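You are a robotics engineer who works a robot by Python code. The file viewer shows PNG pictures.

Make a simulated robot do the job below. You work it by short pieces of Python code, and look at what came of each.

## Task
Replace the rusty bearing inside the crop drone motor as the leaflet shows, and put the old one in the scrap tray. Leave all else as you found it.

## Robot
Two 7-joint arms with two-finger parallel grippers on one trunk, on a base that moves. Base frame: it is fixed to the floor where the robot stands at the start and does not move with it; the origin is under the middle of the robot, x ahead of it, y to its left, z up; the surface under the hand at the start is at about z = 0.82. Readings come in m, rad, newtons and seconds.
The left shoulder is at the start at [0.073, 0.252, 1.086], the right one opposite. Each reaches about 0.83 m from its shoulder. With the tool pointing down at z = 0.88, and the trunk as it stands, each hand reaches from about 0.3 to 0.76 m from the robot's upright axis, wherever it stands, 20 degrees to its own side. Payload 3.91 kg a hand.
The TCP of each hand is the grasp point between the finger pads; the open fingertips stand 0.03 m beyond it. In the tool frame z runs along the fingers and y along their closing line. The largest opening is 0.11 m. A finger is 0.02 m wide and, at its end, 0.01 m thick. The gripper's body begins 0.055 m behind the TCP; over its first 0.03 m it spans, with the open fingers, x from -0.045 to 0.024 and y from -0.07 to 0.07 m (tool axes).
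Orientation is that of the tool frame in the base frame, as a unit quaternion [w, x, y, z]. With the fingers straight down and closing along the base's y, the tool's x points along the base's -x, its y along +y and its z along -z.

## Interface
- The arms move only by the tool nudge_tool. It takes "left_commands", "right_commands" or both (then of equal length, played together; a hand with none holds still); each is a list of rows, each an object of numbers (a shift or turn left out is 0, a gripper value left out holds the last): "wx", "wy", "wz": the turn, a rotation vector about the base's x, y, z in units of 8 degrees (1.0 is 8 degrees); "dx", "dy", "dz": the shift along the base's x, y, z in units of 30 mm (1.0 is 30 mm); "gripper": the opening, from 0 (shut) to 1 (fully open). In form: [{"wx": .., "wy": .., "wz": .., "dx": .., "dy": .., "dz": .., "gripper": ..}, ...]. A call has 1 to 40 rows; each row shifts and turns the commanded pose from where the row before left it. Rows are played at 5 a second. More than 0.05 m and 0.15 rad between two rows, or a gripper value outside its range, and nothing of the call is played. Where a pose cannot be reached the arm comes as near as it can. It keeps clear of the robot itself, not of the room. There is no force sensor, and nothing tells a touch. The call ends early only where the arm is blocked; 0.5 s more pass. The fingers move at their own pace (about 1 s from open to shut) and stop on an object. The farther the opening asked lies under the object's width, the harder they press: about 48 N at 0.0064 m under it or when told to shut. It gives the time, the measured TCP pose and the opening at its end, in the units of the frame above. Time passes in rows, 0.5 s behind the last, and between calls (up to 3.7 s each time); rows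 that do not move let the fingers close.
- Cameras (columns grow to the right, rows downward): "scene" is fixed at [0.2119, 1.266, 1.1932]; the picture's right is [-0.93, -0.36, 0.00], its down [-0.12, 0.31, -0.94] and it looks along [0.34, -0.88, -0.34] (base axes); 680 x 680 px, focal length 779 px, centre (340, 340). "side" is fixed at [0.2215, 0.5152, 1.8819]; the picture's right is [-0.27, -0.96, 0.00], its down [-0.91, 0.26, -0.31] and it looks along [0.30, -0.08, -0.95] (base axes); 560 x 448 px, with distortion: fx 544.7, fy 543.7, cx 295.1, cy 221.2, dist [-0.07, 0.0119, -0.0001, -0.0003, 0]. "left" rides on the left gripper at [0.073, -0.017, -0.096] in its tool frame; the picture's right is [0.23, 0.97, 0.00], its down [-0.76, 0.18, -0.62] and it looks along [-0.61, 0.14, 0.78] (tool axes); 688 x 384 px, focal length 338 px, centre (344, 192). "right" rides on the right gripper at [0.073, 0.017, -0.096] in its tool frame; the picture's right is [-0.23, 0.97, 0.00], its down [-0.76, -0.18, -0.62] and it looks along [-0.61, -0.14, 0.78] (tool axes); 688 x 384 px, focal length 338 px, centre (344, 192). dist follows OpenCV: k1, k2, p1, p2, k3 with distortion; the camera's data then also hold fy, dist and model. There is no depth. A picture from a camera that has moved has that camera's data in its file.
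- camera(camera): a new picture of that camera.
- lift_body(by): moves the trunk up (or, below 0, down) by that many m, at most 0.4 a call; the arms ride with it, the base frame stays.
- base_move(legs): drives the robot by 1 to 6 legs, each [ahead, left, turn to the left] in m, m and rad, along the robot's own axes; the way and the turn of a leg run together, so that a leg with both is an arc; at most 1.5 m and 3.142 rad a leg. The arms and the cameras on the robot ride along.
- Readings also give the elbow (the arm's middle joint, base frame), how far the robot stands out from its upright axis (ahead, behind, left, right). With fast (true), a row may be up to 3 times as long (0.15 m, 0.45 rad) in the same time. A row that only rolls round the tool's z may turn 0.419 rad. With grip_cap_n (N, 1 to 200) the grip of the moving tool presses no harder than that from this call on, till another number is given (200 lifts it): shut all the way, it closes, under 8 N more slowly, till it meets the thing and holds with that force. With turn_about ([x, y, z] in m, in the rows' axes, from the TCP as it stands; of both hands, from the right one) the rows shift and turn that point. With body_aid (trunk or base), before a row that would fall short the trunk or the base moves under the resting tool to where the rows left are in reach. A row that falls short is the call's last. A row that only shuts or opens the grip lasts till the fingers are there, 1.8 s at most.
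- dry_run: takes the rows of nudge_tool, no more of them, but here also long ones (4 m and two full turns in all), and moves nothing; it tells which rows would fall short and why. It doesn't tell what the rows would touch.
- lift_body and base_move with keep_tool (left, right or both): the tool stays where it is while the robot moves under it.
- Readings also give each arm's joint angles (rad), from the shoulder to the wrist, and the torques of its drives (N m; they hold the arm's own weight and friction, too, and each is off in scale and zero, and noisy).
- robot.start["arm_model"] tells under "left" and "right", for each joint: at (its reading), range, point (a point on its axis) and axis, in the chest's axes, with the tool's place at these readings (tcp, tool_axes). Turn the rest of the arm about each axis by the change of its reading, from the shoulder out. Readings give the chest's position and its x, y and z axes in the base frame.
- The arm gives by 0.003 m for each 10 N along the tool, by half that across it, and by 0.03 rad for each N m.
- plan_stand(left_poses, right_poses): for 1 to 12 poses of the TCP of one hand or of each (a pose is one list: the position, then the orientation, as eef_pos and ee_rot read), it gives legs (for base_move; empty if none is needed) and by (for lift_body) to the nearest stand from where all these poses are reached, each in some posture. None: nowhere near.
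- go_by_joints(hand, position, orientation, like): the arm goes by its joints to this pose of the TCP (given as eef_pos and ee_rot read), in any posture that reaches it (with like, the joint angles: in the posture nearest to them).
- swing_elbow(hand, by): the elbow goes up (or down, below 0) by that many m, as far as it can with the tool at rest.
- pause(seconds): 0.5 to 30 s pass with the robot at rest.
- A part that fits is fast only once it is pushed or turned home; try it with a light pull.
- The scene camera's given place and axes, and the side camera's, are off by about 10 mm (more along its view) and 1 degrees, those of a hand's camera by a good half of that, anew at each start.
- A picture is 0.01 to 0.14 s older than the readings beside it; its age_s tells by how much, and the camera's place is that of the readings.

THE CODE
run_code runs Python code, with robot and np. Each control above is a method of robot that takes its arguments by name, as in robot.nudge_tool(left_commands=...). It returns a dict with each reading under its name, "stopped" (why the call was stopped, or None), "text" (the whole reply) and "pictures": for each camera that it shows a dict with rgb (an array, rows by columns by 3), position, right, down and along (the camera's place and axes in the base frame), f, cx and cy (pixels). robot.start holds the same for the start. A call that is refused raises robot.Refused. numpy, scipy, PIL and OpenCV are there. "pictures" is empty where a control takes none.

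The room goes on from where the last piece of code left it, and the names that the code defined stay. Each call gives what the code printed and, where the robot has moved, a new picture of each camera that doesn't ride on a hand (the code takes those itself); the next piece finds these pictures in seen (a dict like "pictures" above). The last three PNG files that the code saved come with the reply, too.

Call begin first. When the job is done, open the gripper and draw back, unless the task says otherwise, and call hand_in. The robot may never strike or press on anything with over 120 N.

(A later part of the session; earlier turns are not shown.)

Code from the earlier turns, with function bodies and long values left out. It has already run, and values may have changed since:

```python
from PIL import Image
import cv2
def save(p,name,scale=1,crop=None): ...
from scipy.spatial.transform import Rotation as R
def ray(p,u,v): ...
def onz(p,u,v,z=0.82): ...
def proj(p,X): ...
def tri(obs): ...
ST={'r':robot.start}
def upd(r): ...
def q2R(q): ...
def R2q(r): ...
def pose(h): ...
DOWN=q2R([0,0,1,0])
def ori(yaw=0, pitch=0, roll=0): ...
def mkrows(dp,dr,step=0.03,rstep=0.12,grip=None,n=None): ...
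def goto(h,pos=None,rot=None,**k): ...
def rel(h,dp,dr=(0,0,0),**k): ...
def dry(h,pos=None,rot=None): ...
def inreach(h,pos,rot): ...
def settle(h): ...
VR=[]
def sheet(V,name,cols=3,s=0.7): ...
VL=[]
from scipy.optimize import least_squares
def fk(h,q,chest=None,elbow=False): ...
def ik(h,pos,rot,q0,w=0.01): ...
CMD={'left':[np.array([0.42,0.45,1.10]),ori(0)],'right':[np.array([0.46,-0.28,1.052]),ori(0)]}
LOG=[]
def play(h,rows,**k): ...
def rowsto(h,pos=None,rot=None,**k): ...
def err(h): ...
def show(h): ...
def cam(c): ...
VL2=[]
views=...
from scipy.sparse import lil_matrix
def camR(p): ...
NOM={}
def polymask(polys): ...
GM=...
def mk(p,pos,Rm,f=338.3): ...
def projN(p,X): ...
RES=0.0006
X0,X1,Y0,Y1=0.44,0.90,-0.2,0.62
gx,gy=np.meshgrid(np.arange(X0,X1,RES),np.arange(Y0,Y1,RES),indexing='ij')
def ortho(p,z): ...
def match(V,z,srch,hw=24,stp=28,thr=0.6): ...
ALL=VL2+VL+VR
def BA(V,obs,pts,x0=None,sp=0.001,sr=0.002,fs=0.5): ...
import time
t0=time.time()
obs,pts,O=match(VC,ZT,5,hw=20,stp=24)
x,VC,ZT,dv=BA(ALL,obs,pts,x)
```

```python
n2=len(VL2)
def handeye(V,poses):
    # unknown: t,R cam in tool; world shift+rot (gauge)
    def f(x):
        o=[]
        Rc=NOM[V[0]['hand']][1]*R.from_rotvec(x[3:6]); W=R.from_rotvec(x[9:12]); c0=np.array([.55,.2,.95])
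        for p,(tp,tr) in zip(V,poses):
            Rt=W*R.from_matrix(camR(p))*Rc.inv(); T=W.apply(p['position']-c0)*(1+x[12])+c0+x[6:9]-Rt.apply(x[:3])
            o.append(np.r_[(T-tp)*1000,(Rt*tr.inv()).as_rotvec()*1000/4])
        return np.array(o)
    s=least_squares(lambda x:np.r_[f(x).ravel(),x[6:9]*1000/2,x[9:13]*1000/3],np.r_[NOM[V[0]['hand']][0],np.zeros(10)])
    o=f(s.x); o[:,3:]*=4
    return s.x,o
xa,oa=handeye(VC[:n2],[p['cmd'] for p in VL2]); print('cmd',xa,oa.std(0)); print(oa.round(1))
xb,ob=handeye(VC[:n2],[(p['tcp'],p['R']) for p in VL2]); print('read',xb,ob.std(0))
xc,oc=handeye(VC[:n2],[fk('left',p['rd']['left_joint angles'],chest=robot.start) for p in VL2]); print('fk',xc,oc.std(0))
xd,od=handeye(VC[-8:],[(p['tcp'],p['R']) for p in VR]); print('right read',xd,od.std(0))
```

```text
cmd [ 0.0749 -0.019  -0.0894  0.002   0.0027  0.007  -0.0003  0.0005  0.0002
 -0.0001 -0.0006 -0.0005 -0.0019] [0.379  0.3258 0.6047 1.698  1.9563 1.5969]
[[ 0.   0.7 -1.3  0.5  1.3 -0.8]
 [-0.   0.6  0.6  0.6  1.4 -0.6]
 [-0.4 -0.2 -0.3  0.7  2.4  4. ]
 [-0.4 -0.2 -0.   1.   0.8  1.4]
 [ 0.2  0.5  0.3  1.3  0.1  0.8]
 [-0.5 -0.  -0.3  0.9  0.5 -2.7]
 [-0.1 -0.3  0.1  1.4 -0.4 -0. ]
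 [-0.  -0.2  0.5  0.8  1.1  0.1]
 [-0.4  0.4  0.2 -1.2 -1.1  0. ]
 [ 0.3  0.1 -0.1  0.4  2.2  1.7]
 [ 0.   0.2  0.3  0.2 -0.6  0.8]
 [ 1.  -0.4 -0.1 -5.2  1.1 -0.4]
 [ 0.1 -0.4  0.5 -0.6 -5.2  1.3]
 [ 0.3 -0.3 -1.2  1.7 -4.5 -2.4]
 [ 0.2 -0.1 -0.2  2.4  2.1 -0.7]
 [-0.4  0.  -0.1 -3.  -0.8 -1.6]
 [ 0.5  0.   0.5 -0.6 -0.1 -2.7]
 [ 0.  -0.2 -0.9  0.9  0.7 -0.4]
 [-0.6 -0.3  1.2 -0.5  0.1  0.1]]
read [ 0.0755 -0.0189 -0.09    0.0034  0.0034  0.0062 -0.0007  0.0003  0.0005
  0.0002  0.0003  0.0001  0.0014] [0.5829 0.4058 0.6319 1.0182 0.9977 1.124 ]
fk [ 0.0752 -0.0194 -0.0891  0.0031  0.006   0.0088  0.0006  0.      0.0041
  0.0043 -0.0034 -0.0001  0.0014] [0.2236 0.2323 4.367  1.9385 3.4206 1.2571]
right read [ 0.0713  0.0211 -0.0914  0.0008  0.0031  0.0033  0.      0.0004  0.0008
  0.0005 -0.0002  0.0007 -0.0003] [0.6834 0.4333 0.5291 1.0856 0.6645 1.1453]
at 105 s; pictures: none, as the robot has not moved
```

```python
from scipy.ndimage import map_coordinates
HE={'left':(xa[:3].copy(),NOM['left'][1]*R.from_rotvec(xa[3:6]),338.8),'right':(xd[:3].copy(),NOM['right'][1]*R.from_rotvec(xd[3:6]),338.6)}
HE['left']=((xa[:3]+xb[:3])/2,NOM['left'][1]*R.from_rotvec((xa[3:6]+xb[3:6])/2),338.8)
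# map
Wt=[o[1]*cv2.GaussianBlur(o[1],(0,0),8)**4/o[2]**4 for o in [ortho(p,ZT) for p in VC]]
OO=[ortho(p,ZT) for p in VC]
MAP=sum(o[0]*w for o,w in zip(OO,Wt))/np.maximum(sum(Wt),1e-6); MAPM=(sum(o[1] for o in OO)>=1).astype(np.float32); MAP=(MAP*MAPM).astype(np.float32)
del OO,Wt,O
def guess(p):
    t,Rc,f=HE[p['hand']]; tp,tr=p['cmd']; return mk(p,tp+tr.apply(t),(tr*Rc).as_matrix(),f)
def locate(p,verbose=True,srch0=10):
    q=guess(p); C0=q['position'].copy(); R0=R.from_matrix(camR(q))
    for srch in (srch0,3):
        hp,mm,dist=ortho(q,ZT); hw=20; L=[]
        mi=cv2.blur(mm*MAPM,(2*hw+1,2*hw+1))
        for i in range(hw+srch,gx.shape[0]-hw-srch,20):
            for j in range(hw+srch,gx.shape[1]-hw-srch,20):
                if mi[i,j]<0.97: continue
                c=cv2.matchTemplate(hp[i-hw-srch:i+hw+srch+1,j-hw-srch:j+hw+srch+1],MAP[i-hw:i+hw+1,j-hw:j+hw+1],cv2.TM_CCOEFF_NORMED)
                a,b=np.unravel_index(c.argmax(),c.shape)
                if c[a,b]<0.6 or min(a,b)==0 or max(a,b)==2*srch: continue
                H=np.array([[c[a+1,b]+c[a-1,b]-2*c[a,b],(c[a+1,b+1]+c[a-1,b-1]-c[a+1,b-1]-c[a-1,b+1])/4],[0,c[a,b+1]+c[a,b-1]-2*c[a,b]]]);H[1,0]=H[0,1]
                if np.linalg.eigvalsh(H).max()>-0.015: continue
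                d=-np.linalg.solve(H,[(c[a+1,b]-c[a-1,b])/2,(c[a,b+1]-c[a,b-1])/2])
                L.append((gx[i,j],gy[i,j],ZT,*projN(q,np.array([gx[i,j]+(a-srch+d[0])*RES,gy[i,j]+(b-srch+d[1])*RES,ZT]))[0]))
        L=np.array(L)
        if len(L)<8: print('locate: too few',len(L)); break
        def mkq(x): return mk(q,C0+x[:3],(R.from_rotvec(x[3:])*R0).as_matrix(),q['f'])
        s=least_squares(lambda x:np.r_[(projN(mkq(x),L[:,:3])[0]-L[:,3:]).ravel()/0.2,x[:3]/0.003,x[3:]/0.008],np.zeros(6),loss='cauchy',x_scale=1e-3)
        q=mkq(s.x)
    t,Rc,f=HE[p['hand']]; Rt=R.from_matrix(camR(q))*Rc.inv(); q['T']=q['position']-Rt.apply(t); q['TR']=Rt
    q['tip']=q['T']+Rt.apply([0,0,0.027]); ctip=p['cmd'][0]+p['cmd'][1].apply([0,0,0.027])
    if verbose and len(L)>=8: print('loc n',len(L),'res',round(np.median(np.abs(s.fun[:-6]))*0.2,3),'TCP',q['T'],'tip-cmd mm',((q['tip']-ctip)*1000).round(2),'rot mrad',((Rt*p['cmd'][1].inv()).as_rotvec()*1000).round(1))
    return q
for i in (5,17): q=locate(VL2[i]); print((q['position']-VC[i]['position'])*1000)
def circ(c,r,n=72,Rm=None):
    a=np.linspace(0,2*np.pi,n,endpoint=False); v=np.c_[np.cos(a),np.sin(a),0*a]*r
    return np.array(c)+(v if Rm is None else Rm.apply(v))
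def edgepts(p,c,r,rng=3,arc=None,n=48,pol=0,Rm=None,ch=None):
    X=circ(c,r,n,Rm); uv=projN(p,X)[0]; tg=np.roll(uv,-1,0)-np.roll(uv,1,0); nr=np.c_[tg[:,1],-tg[:,0]]; nr/=np.linalg.norm(nr,axis=1,keepdims=True)
    nr*=np.sign(((uv-uv.mean(0))*nr).sum(1))[:,None]
    s=np.arange(-rng-1,rng+1.01,0.25); S=uv[:,None]+nr[:,None]*s[None,:,None]
    im=p['rgb'].astype(float)
    pr=np.stack([map_coordinates(im[...,k],[S[...,1]-PO,S[...,0]-PO],order=3,mode='nearest') for k in range(3)],-1)
    g=pr[:,8:]-pr[:,:-8]; g=pr[:,6:-2]-pr[:,2:-6]; sg=s[4:-4]
    if ch is not None: G=g@np.array(ch,float)
    elif pol: G=g.mean(-1)*pol
    else: G=np.linalg.norm(g,axis=-1)
    k=G.argmax(1); ok=(k>0)&(k<len(sg)-1)&(G.max(1)>6)&(uv[:,0]>4)&(uv[:,0]<684)&(uv[:,1]>4)&(uv[:,1]<380)
    if arc is not None:
        dv=(X-np.array(c))[:,:2]/r; tc=(p['position']-c)[:2]; tc=tc/np.linalg.norm(tc); ok&=(dv@tc>arc[0])&(dv@tc<arc[1])
    kk=np.clip(k,1,len(sg)-2); ii=np.arange(n); den=G[ii,kk+1]+G[ii,kk-1]-2*G[ii,kk]
    off=sg[kk]-0.25*(G[ii,kk+1]-G[ii,kk-1])/2/np.minimum(den,-1e-6)
    return np.where(ok)[0],(uv+nr*off[:,None])[ok],nr[ok]
PO=0.0
def fitc(V,c,r,fixz=False,fixr=False,rngs=(4,2,1.5),n=48,**k):
    x=np.r_[c,r]; xi=x.copy()
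    for rg in rngs:
        E=[edgepts(p,x[:3],x[3],rg,n=n,**k) for p in V]
        def f(y): return np.concatenate([((projN(p,circ(y[:3],y[3],n,k.get('Rm'))[i])[0]-e)*nr).sum(1) for p,(i,e,nr) in zip(V,E)]+[[(y[2]-xi[2])*(1e6 if fixz else 1),(y[3]-xi[3])*(1e6 if fixr else 1)]])
        s=least_squares(f,x,loss='soft_l1',f_scale=0.3,x_scale=1e-3); x=s.x
    print('circle',(x*1000).round(2),'n',len(s.fun),'res',np.median(np.abs(s.fun)).round(2)); return x
def zoom(p,X,half=45,sc=5,circs=(),pts=()):
    c=projN(p,np.array(X))[0]; 
    M=np.array([[1/sc,0,c[0]-half],[0,1/sc,c[1]-half]])
    im=cv2.warpAffine(p['rgb'],M,(int(2*half*sc),int(2*half*sc)),flags=cv2.INTER_CUBIC|cv2.WARP_INVERSE_MAP)
    for cc in circs:
        uv=(projN(p,circ(cc[:3],cc[3],40))[0]-c+half)*sc
        for u in uv: cv2.circle(im,(int(round(u[0])),int(round(u[1]))),1,(255,255,0),-1)
    for X_ in pts:
        u=(projN(p,np.array(X_))[0]-c+half)*sc; cv2.drawMarker(im,(int(round(u[0])),int(round(u[1]))),(0,255,255),cv2.MARKER_CROSS,10,1)
    return im
def tile(ims,name,cols=3):
    ims=list(ims)
    while len(ims)%cols: ims.append(np.zeros_like(ims[0]))
    Image.fromarray(np.vstack([np.hstack(ims[i:i+cols]) for i in range(0,len(ims),cols)])).save(name)
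print(tri([(VC[3],(1431-1239)/0.6,90/0.6),(VC[7],(1463-1239)/0.6,(309-230)/0.6),(VC[5],(615-413)/0.6,(300-230)/0.6),(VC[10],(1064-826)/0.6,(563-460)/0.6)]))
c0=tri([(VC[3],(1431-1239)/0.6,90/0.6),(VC[7],(1463-1239)/0.6,(309-230)/0.6),(VC[5],(615-413)/0.6,(300-230)/0.6),(VC[10],(1064-826)/0.6,(563-460)/0.6)])[0]
VM=[VC[i] for i in (1,2,3,4,5,6,7,8,9,10,12)]
nut=fitc(VM,c0,0.0145)
hole=fitc(VM,c0,0.004,pol=1)
tile([zoom(VC[i],nut[:3]-[0,0,0.02],70,4,[nut,hole]) for i in (3,4,7,9,10,34)],'a.png')
```

```text
loc n 506 res 0.035 TCP [0.5721 0.2995 0.9645] tip-cmd mm [ 0.05 -0.46 -0.52] rot mrad [ 1.2  0.5 -2.6]
[ 0.0388 -0.0269 -0.0218]
loc n 202 res 0.032 TCP [ 0.5266 -0.0312  0.8887] tip-cmd mm [ 0.58 -1.21 -1.29] rot mrad [ 1.   0.6 -0.4]
[ 0.005   0.0167 -0.0165]
(array([0.561 , 0.2928, 0.92  ]), [np.float64(0.0003), np.float64(0.0005), np.float64(0.0004), np.float64(0.0004)])
circle [561.   293.03 920.28  14.6 ] n 518 res 0.29
circle [561.01 293.03 920.37   4.36] n 528 res 0.19
at 105 s; pictures: a.png
```

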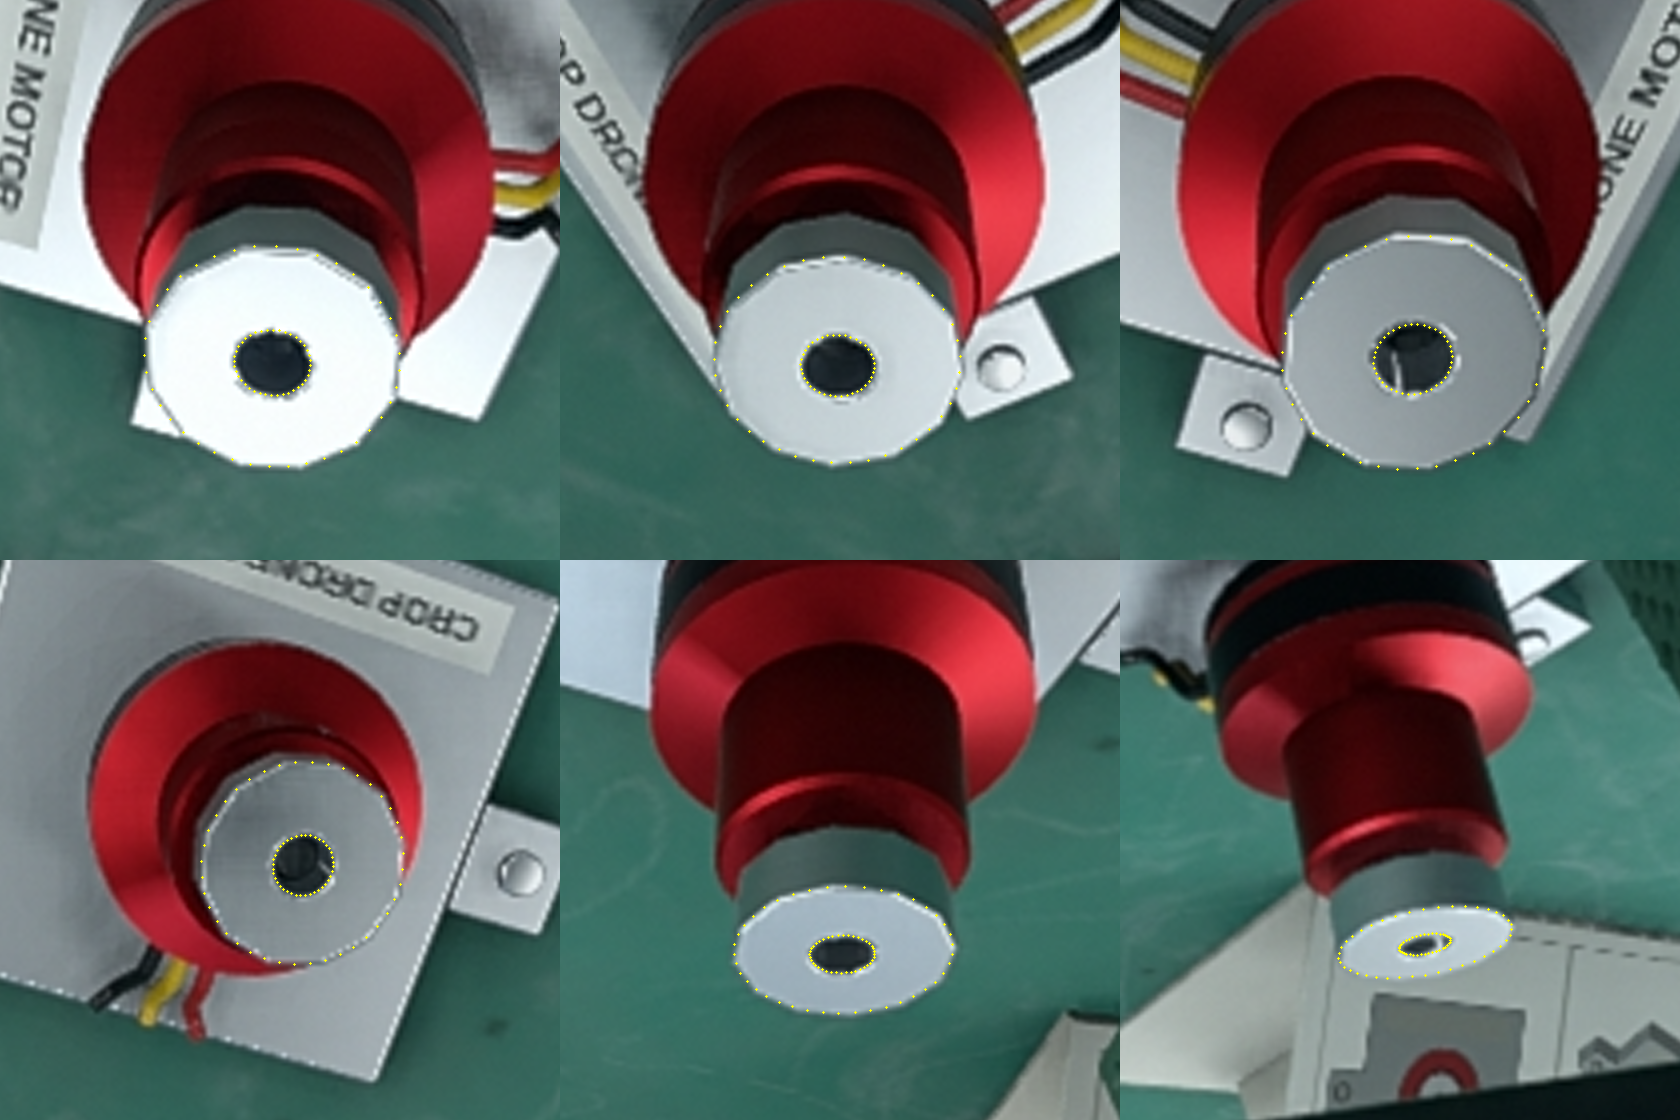

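```python
AX=np.array([0.5610,0.2930])
def nutphase(V,c):
    A=[];Rr=[]
    for p in V:
        i,e,nr=edgepts(p,c,0.0146,2,n=120)
        for u in e:
            X=onz(p,u[0],u[1],c[2])-c; A.append(np.arctan2(X[1],X[0])); Rr.append(np.hypot(X[0],X[1]))
    A=np.array(A);Rr=np.array(Rr); Rr=np.clip(Rr-np.median(Rr),-5e-4,5e-4)
    z=(Rr*np.exp(12j*A)).mean(); return np.degrees(np.angle(z))/12%30,abs(z)*1000
print('vertex angle',nutphase(VM,nut[:3]),[np.round(nutphase([p],nut[:3]),2) for p in VM])
nb=fitc([VC[i] for i in (2,3,4,5,6,7,8,10,34)],[*AX,0.9095],0.0146,arc=(0.3,1.1),fixr=True)
bs=fitc([VC[i] for i in (2,3,4,5,6,7,8,9,10,34)],[*AX,0.875],0.0275,rngs=(6,3,2),arc=(-0.6,0.4))
# strip
print(tri([(VC[14],(916-826)/0.6,(714-690)/0.6),(VC[15],(1378-1239)/0.6,(807-690)/0.6),(VC[16],183/0.6,(975-920)/0.6),(VC[17],(641-413)/0.6,(980-920)/0.6)]))
b0=tri([(VC[14],(916-826)/0.6,(714-690)/0.6),(VC[15],(1378-1239)/0.6,(807-690)/0.6),(VC[16],183/0.6,(975-920)/0.6),(VC[17],(641-413)/0.6,(980-920)/0.6)])[0]
VB=[VC[i] for i in (14,15,16,17,27,28,29,31,32,33)]
bo=fitc(VB,b0,0.0105,ch=(1,0,-1),rngs=(3,2,1.5)); bi=fitc(VB,b0,0.0075,ch=(-1,0,1),rngs=(3,2,1.5))
pg=[tri([(VC[14],(a-826)/0.6,(b-690)/0.6),(VC[16],c/0.6,(d-920)/0.6),(VC[17],(e-413)/0.6,(f-920)/0.6)]) for a,b,c,d,e,f in[(982,732,240,962,698,997),(1035,749,298,951,748,1014),(1083,765,360,938,793,1029)]]
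print(pg)
tile([zoom(VC[i],bo[:3],35,8,[bo,bi]) for i in (16,17,29,32)]+[zoom(VC[17],pg[0][0],35,8),zoom(VC[32],pg[1][0],35,8)],'a.png')
tile([zoom(VC[i],[*AX,0.88],90,4,[nut,nb,bs]) for i in (10,34)],'b.png',2)
```

```text
vertex angle (np.float64(23.657073055424824), np.float64(0.09417533333414786)) [array([23.45,  0.11]), array([24.71,  0.11]), array([24.15,  0.1 ]), array([23.43,  0.06]), array([23.44,  0.1 ]), array([24.46,  0.09]), array([21.97,  0.09]), array([23.91,  0.11]), array([23.15,  0.1 ]), array([23.76,  0.1 ]), array([23.52,  0.1 ])]
circle [560.99 293.   910.21  14.6 ] n 176 res 0.28
circle [561.03 293.08 876.06  28.89] n 162 res 0.12
(array([ 0.5084, -0.0197,  0.8338]), [np.float64(0.0009), np.float64(0.0004), np.float64(0.0002), np.float64(0.0004)])
circle [509.01 -19.4  835.51  10.62] n 482 res 0.15
circle [509.02 -19.4  835.48   7.43] n 482 res 0.12
[(array([0.5141, 0.0317, 0.8281]), [np.float64(0.0001), np.float64(0.0), np.float64(0.0001)]), (array([0.5189, 0.0808, 0.8297]), [np.float64(0.0003), np.float64(0.0002), np.float64(0.0)]), (array([0.5235, 0.1295, 0.831 ]), [np.float64(0.0003), np.float64(0.0004), np.float64(0.0002)])]
at 105 s; pictures: a.png, b.png
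```

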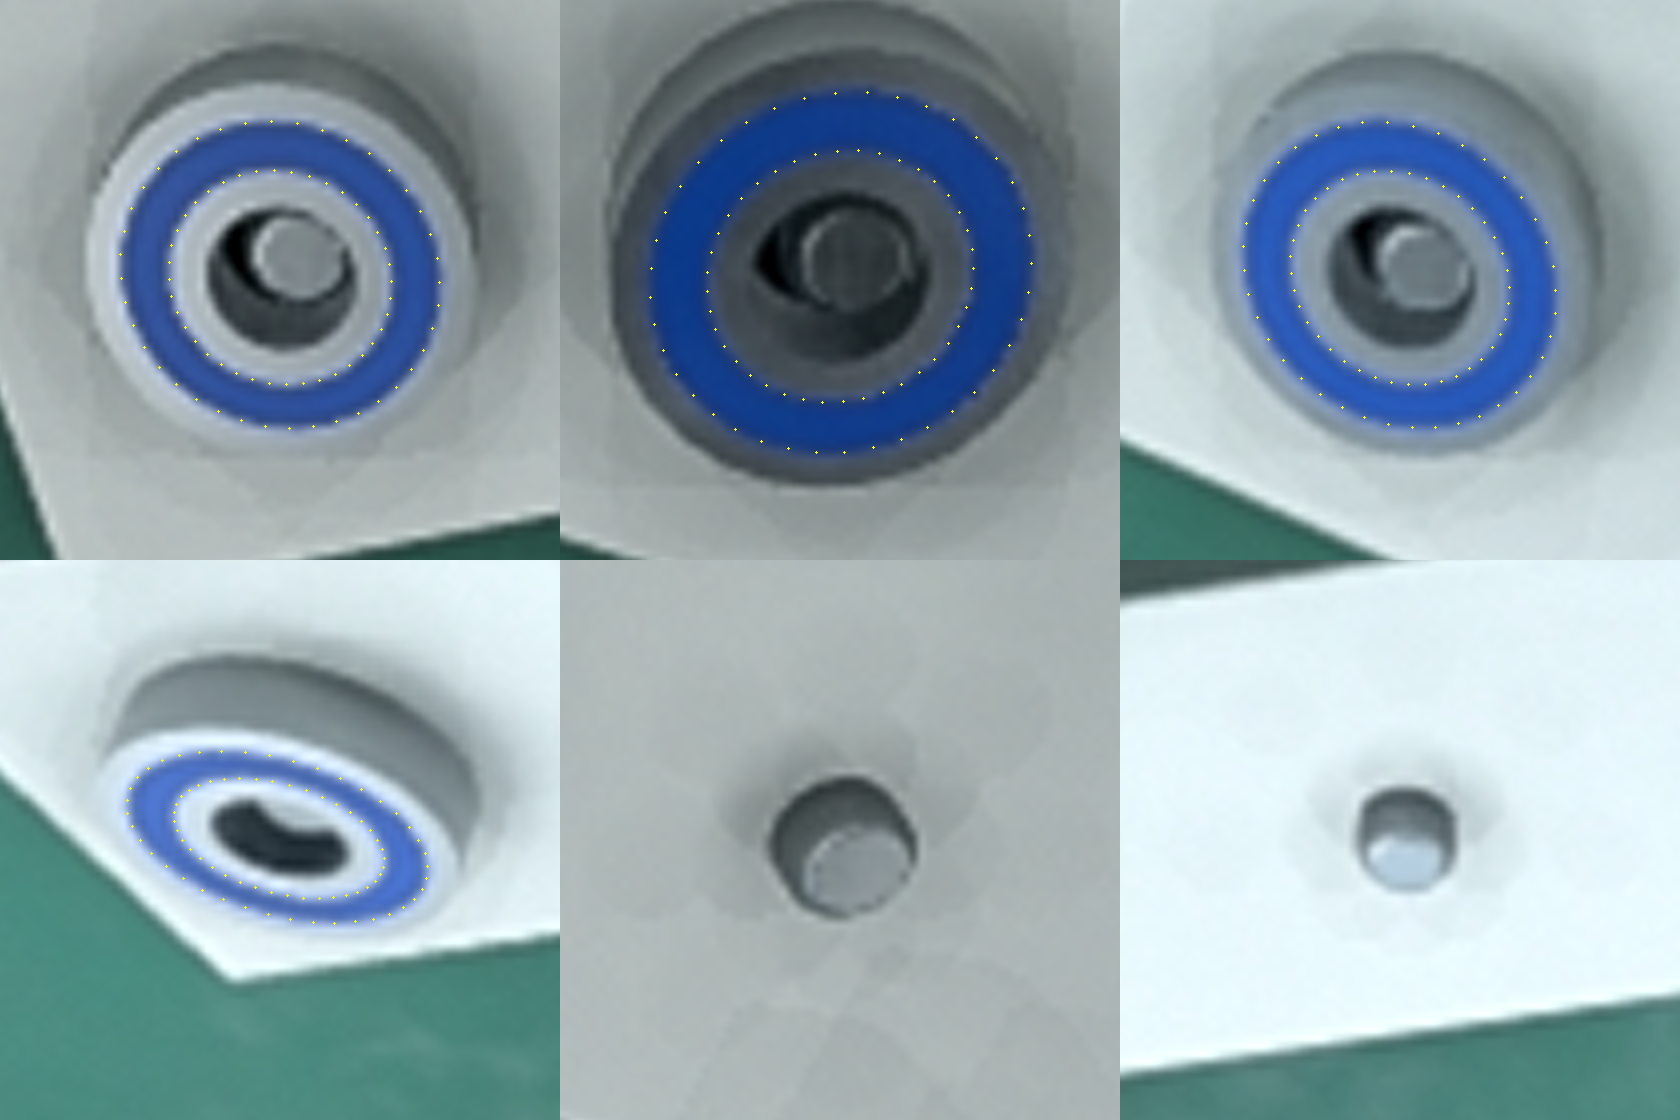

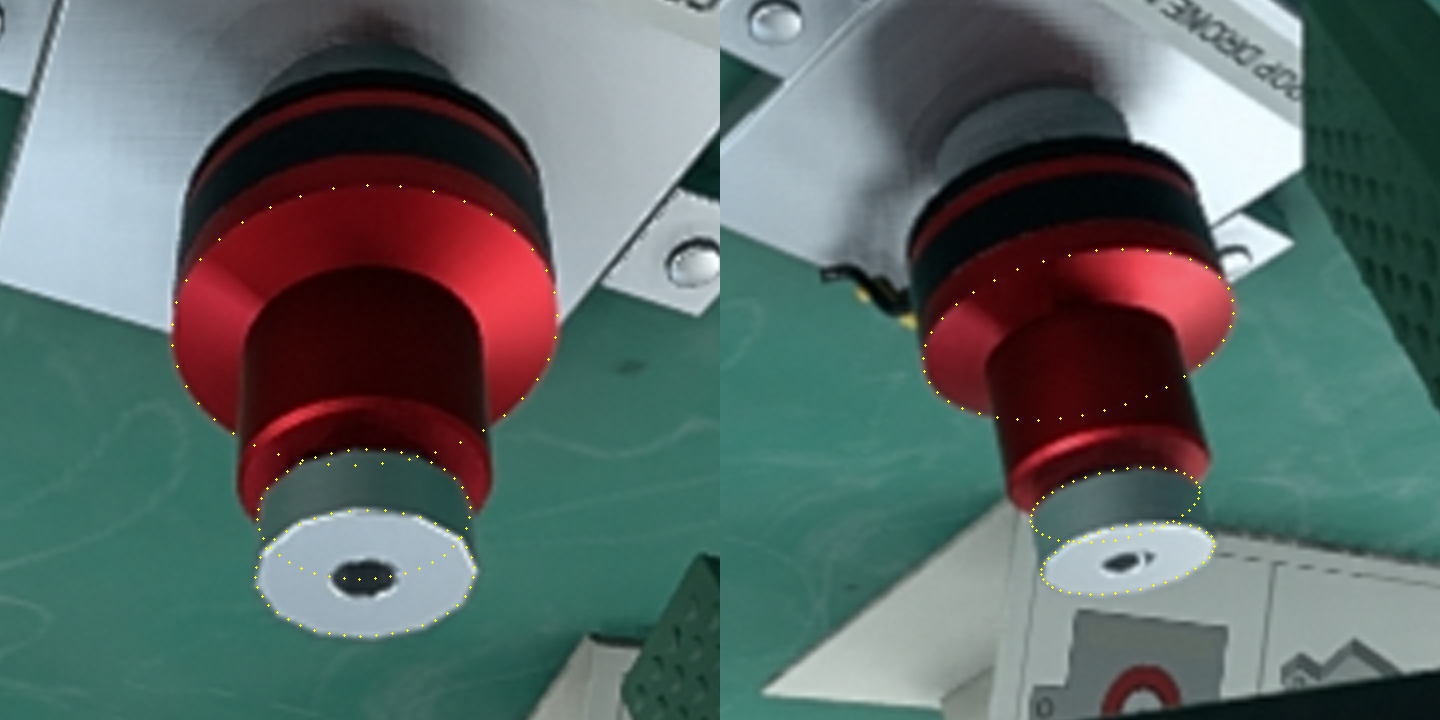

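```python
SC0=robot.camera(camera='scene')['pictures']['scene']; SD0=robot.start['pictures']['side']
goto('left',[0.53,0.15,1.0],ori(8.7)); goto('left',[*AX,1.0],ori(8.7))
OBS=(np.array([0.50,0.165,0.935]),ori(68,45))
print(inreach('right',[0.46,0.0,1.02],ori(40,30)))
goto('right',[0.46,0.0,1.02],ori(40,30))
ok,t=inreach('right',*OBS); print(t)
if ok:
    goto('right',*OBS); settle('right'); show('right'); p=locate(cam('right')); REF_R=p
    save(p,'a.png',2); tile([zoom(p,[*AX,0.89],70,7,[nut,nb])],'b.png',1)
```

```text
(True, 'every row is in reach')
every row is in reach
right cmd [0.5   0.165 0.935] err mm [ 1.8 -1.6 -0.2] mrad [ 3.  6. -3.] w 0.1098 j [ 2.04  0.13 -1.55  1.66  1.19 -0.86  0.45]
loc n 398 res 0.063 TCP [0.5017 0.1628 0.9333] tip-cmd mm [ 1.74 -2.19 -1.67] rot mrad [ 1.   4.3 -6. ]
at 113 s; pictures: scene, side, a.png, b.png
```

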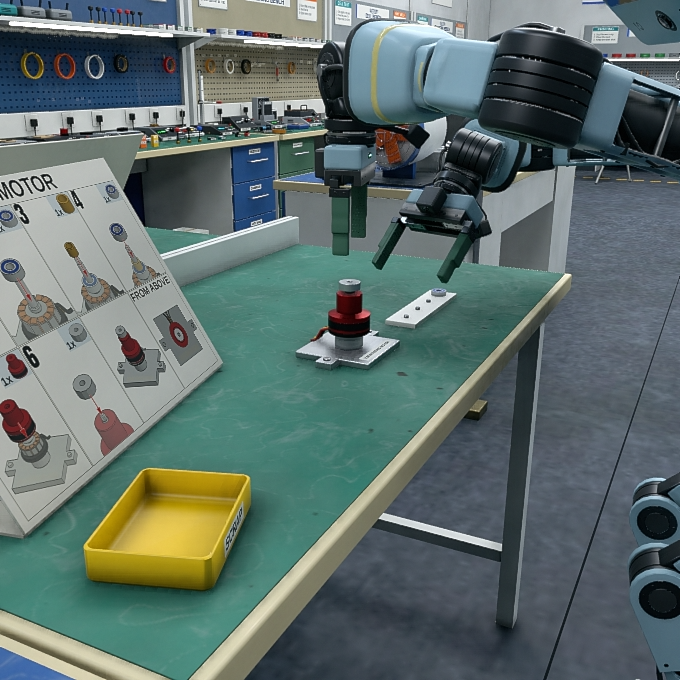

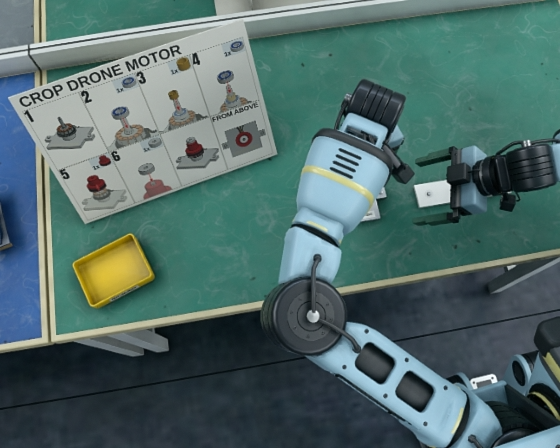

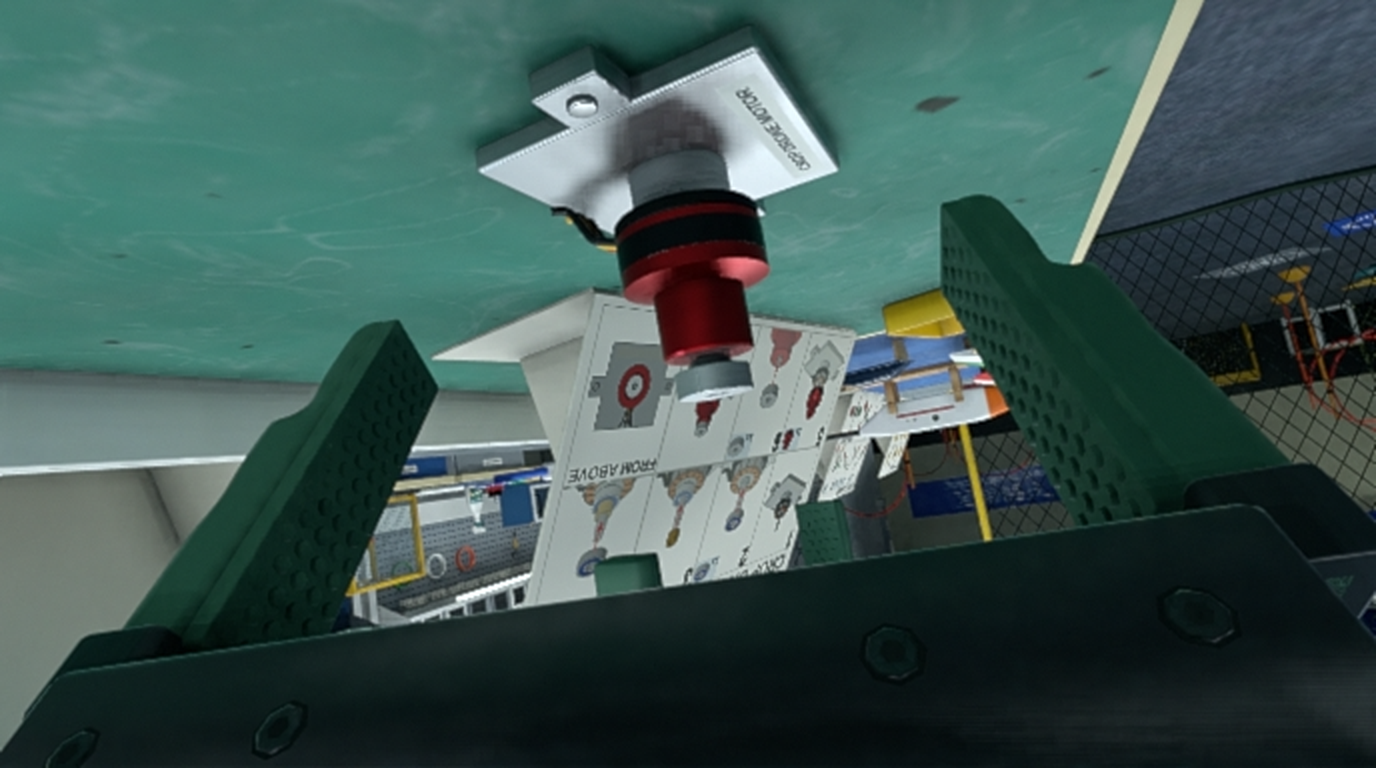

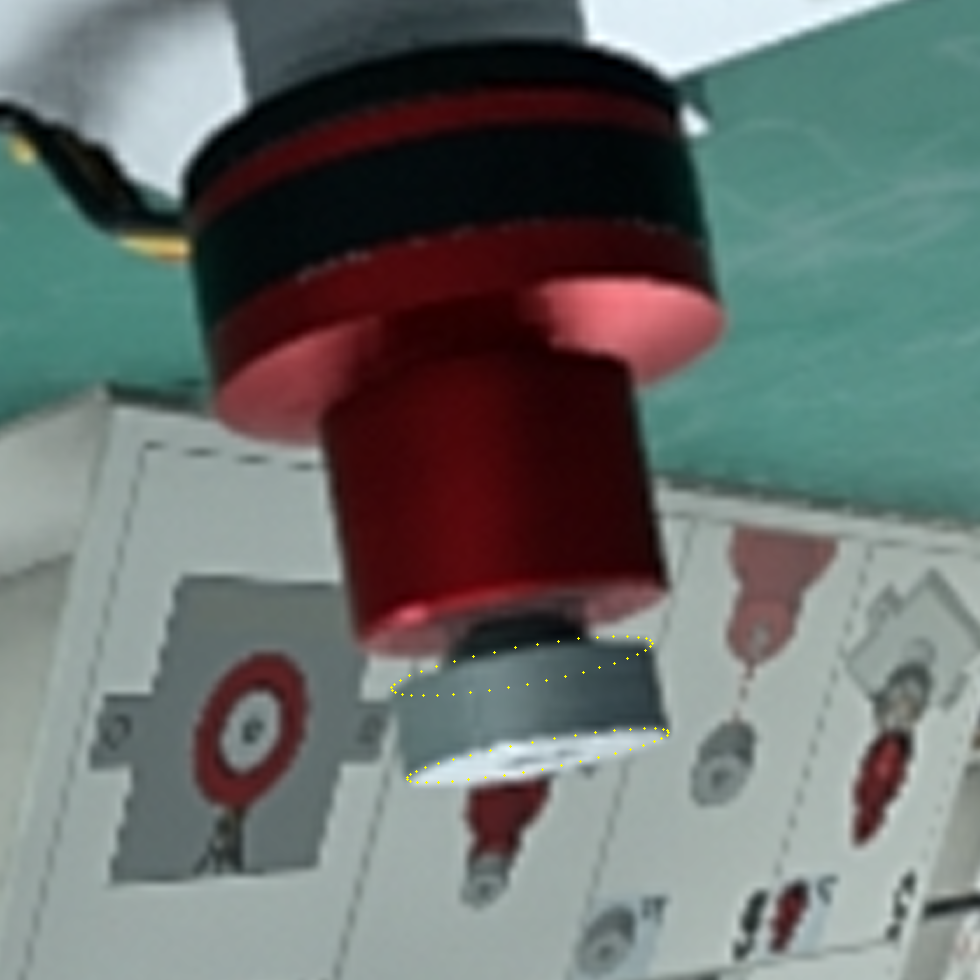

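```python
def upview(p,X,half=0.04,px=700,circs=(),grid=True,pts=()):
    X=np.array(X,float); a=X-p['position']; D=np.linalg.norm(a); a/=D; r_=np.cross(a,[0,0,1]); r_/=np.linalg.norm(r_); d_=np.cross(a,r_)
    v=dict(position=p['position'],right=r_,down=d_,along=a,f=px/2/half*D,cx=px/2,cy=px/2)
    u,w=np.meshgrid(np.arange(px),np.arange(px)); dirs=a+r_*((u-px/2)/v['f'])[...,None]+d_*((w-px/2)/v['f'])[...,None]
    uv=projN(p,p['position']+dirs)[0].astype(np.float32)
    im=cv2.remap(p['rgb'],uv[...,0],uv[...,1],cv2.INTER_CUBIC)
    for cc in circs:
        for q in projN(v,circ(cc[:3],cc[3],40))[0]: cv2.circle(im,(int(round(q[0])),int(round(q[1]))),1,(255,255,0),-1)
    for X_ in pts:
        q=projN(v,np.array(X_))[0]; cv2.drawMarker(im,(int(round(q[0])),int(round(q[1]))),(0,255,255),cv2.MARKER_CROSS,10,1)
    if grid:
        for z in np.arange(np.ceil((X[2]-half)*200)/200,X[2]+half,0.005):
            q=projN(v,np.array([X[0],X[1],z]))[0]; y=int(round(q[1]))
            cv2.line(im,(px//2-4,y),(px//2+4,y),(0,255,255),1); cv2.line(im,(0,y),(12,y),(0,255,255),1); cv2.putText(im,'%d'%round(z*1000),(14,y+4),0,0.4,(0,255,255),1)
    return im
def grip(h,w,n=1,**k): return play(h,[{'gripper':float(w/0.11)}]+[{}]*n,**k)
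def look(h='left',**k): return locate(cam(h),**k)
grip('left',0.046)
goto('left',[*AX,0.955],ori(8.7),step=0.015); goto('left',[*AX,0.942],step=0.005); show('left')
pl=look(); pr=look('right')
tile([upview(pr,[*AX,0.91],0.04,circs=[nut,nb]),upview(pl,[*AX,0.915],0.04,circs=[nut],pts=[pl['T']+pl['TR'].apply([a,b,0.03]) for a in(-.01,.01) for b in(-.023,.023)])],'a.png',2)
```

```text
left cmd [0.561 0.293 0.942] err mm [-0.8 -0.7  1.7] mrad [4. 0. 0.] w 0.0466 j [ 2.38  0.82 -1.84  1.59  1.75 -1.51  0.89]
loc n 264 res 0.048 TCP [0.5609 0.2924 0.9426] tip-cmd mm [-0.1  -0.51  0.62] rot mrad [ 2.4  1.  -0.3]
loc n 399 res 0.058 TCP [0.5017 0.1627 0.9334] tip-cmd mm [ 1.78 -2.3  -1.57] rot mrad [ 0.7  4.5 -6.7]
at 116 s; pictures: scene, side, a.png
```

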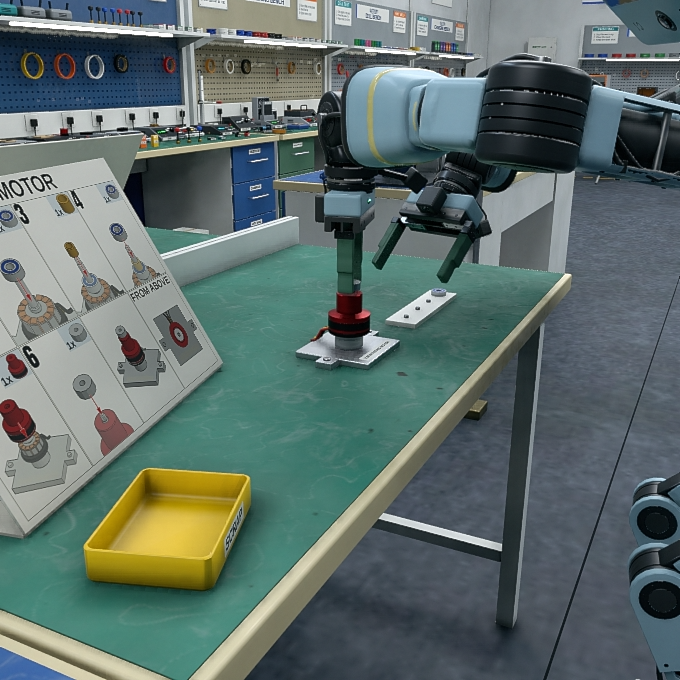

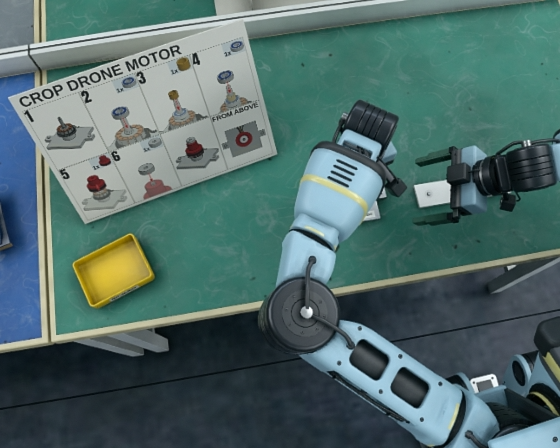

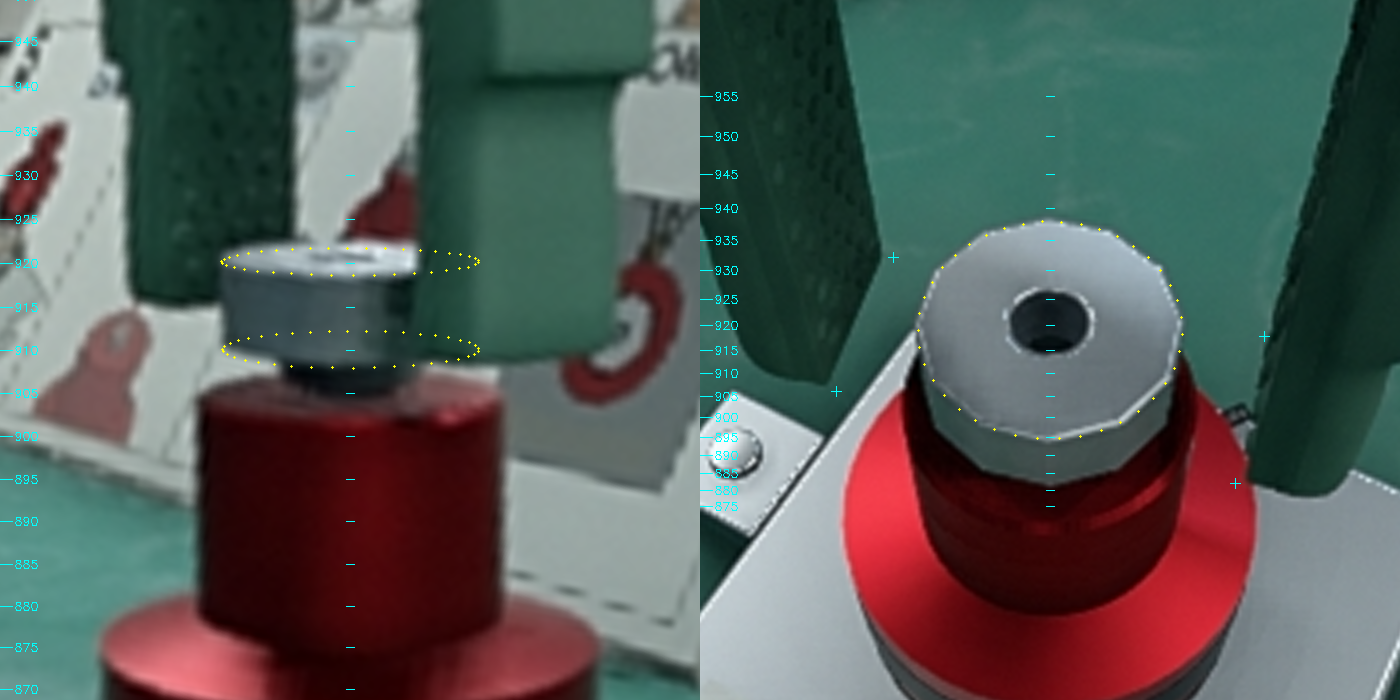

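```python
goto('left',[AX[0],AX[1]+0.0003,0.9392],step=0.005)
r=grip('left',0.0,2); show('left'); print(r['left_joint torques'])
pl0=look()
for i in range(6):
    r=rel('left',[0,0,0],[0,0,np.radians(10)],n=2); print(r['left_joint torques'],r['left_width'],err('left')[0].round(1),err('left')[1].round(0))
pl=look(); pr=look('right')
n1=fitc([pl,pr],nut[:3],nut[3],fixr=True); print(nutphase([pl0],nut[:3]),nutphase([pl],n1[:3]))
tile([upview(pr,[*AX,0.91],0.04,circs=[nut,nb]),upview(pl,[*AX,0.915],0.04,circs=[nut])],'a.png',2)
```

```text
left cmd [0.561  0.2933 0.9392] err mm [-0.1 -0.3  1.3] mrad [4. 0. 0.] w 0.0256 j [ 2.38  0.82 -1.84  1.59  1.75 -1.5   0.89]
[17.15, -2.25, 7.95, -0.17, 0.05, 0.18, 0.06]
loc n 248 res 0.046 TCP [0.5614 0.2929 0.94  ] tip-cmd mm [ 0.39 -0.33  0.83] rot mrad [2.2 0.2 1.2]
[16.72, -2.02, 8.16, -0.87, -0.01, 0.15, 0.42] 0.0248 [ 0.  -0.2  1.3] [  2.   0. -11.]
[15.79, -2.03, 7.15, -0.25, 0.01, 0.19, 0.34] 0.0248 [ 0.  -0.2  1.3] [ 2. -1. -4.]
[15.34, -1.84, 7.19, -0.26, 0.03, 0.17, 0.22] 0.0248 [-0.1 -0.1  1.4] [ 5. -2. -7.]
[15.28, -2.16, 6.8, -0.16, 0.06, 0.26, 0.14] 0.0248 [-0.1 -0.1  1.4] [ 3. -1.  4.]
[15.34, -3.14, 7.42, 0.06, 0.25, 0.57, 0.11] 0.0248 [-0.1 -0.1  1.4] [ 4.  0. -1.]
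[15.38, -3.43, 7.22, -0.26, 0.19, 0.48, 0.14] 0.0248 [-0.4  0.5  2.1] [ 6.  2. -5.]
loc n 116 res 0.074 TCP [0.5613 0.2932 0.9401] tip-cmd mm [0.28 0.05 0.89] rot mrad [ 4.1  0.5 -4.7]
loc n 394 res 0.06 TCP [0.5014 0.1629 0.9336] tip-cmd mm [ 1.47 -2.16 -1.39] rot mrad [ 0.5  4.3 -6.7]
circle [560.73 292.79 920.58  14.6 ] n 80 res 0.4
(np.float64(23.376153807617005), np.float64(0.04555600389042933)) (np.float64(16.62330315521745), np.float64(0.05884113680505115))
at 122 s; pictures: scene, side, a.png
```

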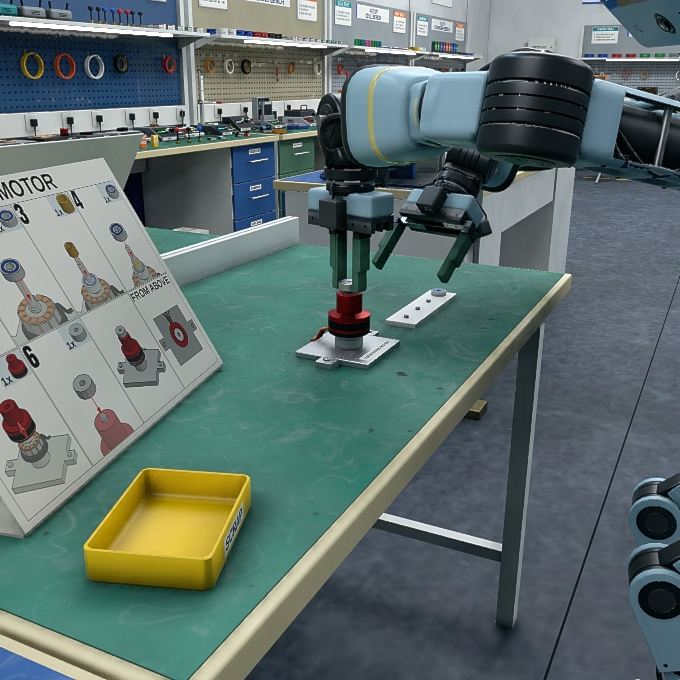

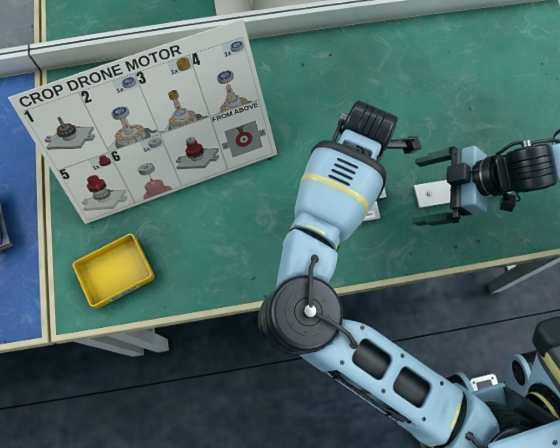

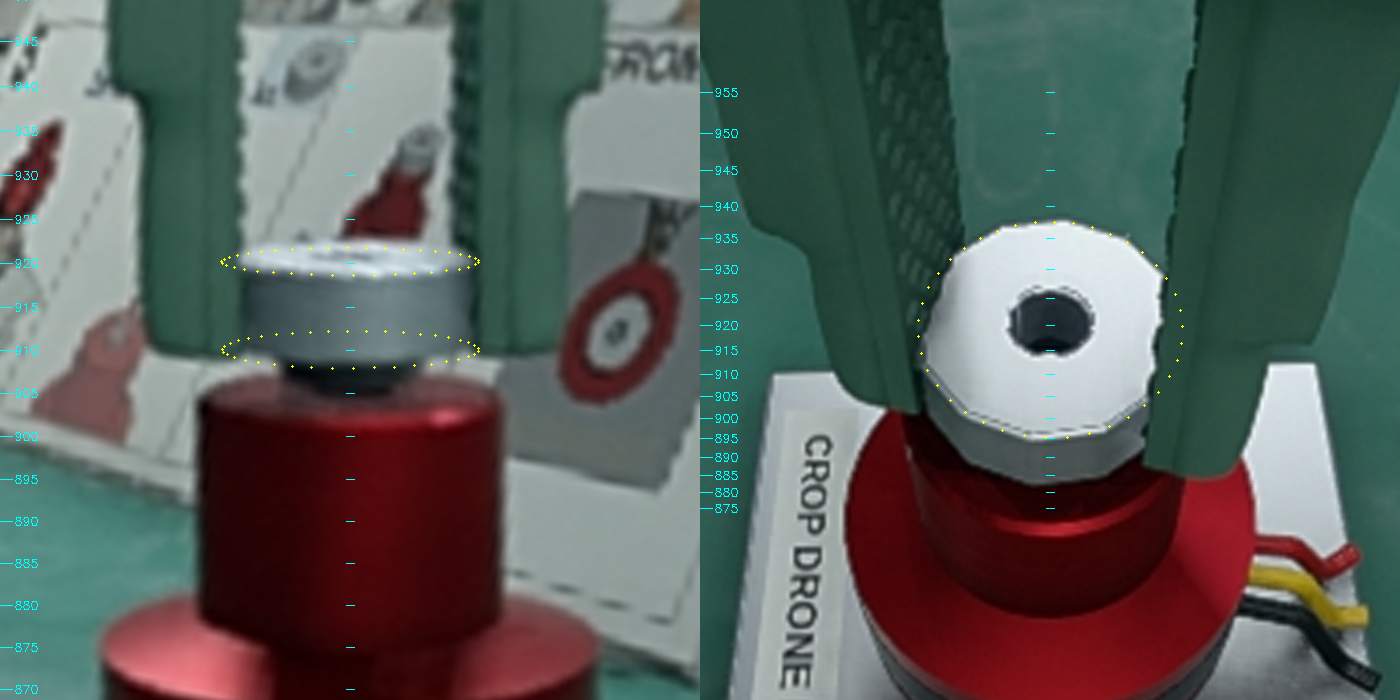

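```python
def turn(deg,dz=0,n=None): 
    n=n or int(np.ceil(abs(deg)/10)); return rel('left',[0,0,dz],[0,0,np.radians(deg)],n=n)
def yaw(h='left'): 
    v=(CMD[h][1]*DOWN.inv()).as_rotvec(); return np.degrees(v[2])
def nutz(pl,pr=None,z0=0.921):
    h=fitc([pl],[*AX,z0],0.00436,pol=1,fixr=True,rngs=(5,2,1.5))
    return h
def holez(pl,z0=0.921,r=0.00436):
    # height of the hole's rim, given that it sits on the axis
    best=None
    for z in np.arange(z0-0.004,z0+0.008,0.0001):
        a=projN(pl,circ([*AX,z],r*0.85,32))[0]; b=projN(pl,circ([*AX,z],r*1.15,32))[0]; g=pl['rgb'].mean(2)
        s=(map_coordinates(g,b.T[::-1],order=1)-map_coordinates(g,a.T[::-1],order=1)).mean()
        if best is None or s>best[0]: best=(s,z)
    return round(best[1]*1000,2)
print(holez(pl0),holez(pl))
r=turn(60,0.0004); print(r['left_joint torques'],r['left_joint angles'])
pl=look(); print(holez(pl))
r=rel('left',[0,0,0.002],n=2); print(r['left_joint torques']); pl=look(); print(holez(pl)); pr=look('right')
tile([upview(pr,[*AX,0.91],0.04,circs=[nut,nb]),upview(pl,[*AX,0.915],0.04,circs=[nut])],'a.png',2)
```

```text
920.6 920.4
[16.14, -2.86, 7.25, -0.05, 0.12, 0.61, 0.12] [2.456, 0.801, -1.967, 1.587, 1.813, -1.436, 2.965]
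loc n 125 res 0.09 TCP [0.5608 0.2933 0.9403] tip-cmd mm [-0.25  0.08  0.73] rot mrad [ 3.   2.3 -0.6]
920.5
[17.83, -3.81, 9.04, -1.63, -0.35, 0.81, 0.01]
loc n 126 res 0.097 TCP [0.5608 0.2933 0.9403] tip-cmd mm [-0.28  0.07 -1.3 ] rot mrad [2.9 2.8 3.1]
920.5
loc n 396 res 0.063 TCP [0.5017 0.163  0.9334] tip-cmd mm [ 1.77 -2.08 -1.66] rot mrad [ 0.5  4.5 -6.7]
at 125 s; pictures: scene, side, a.png
```

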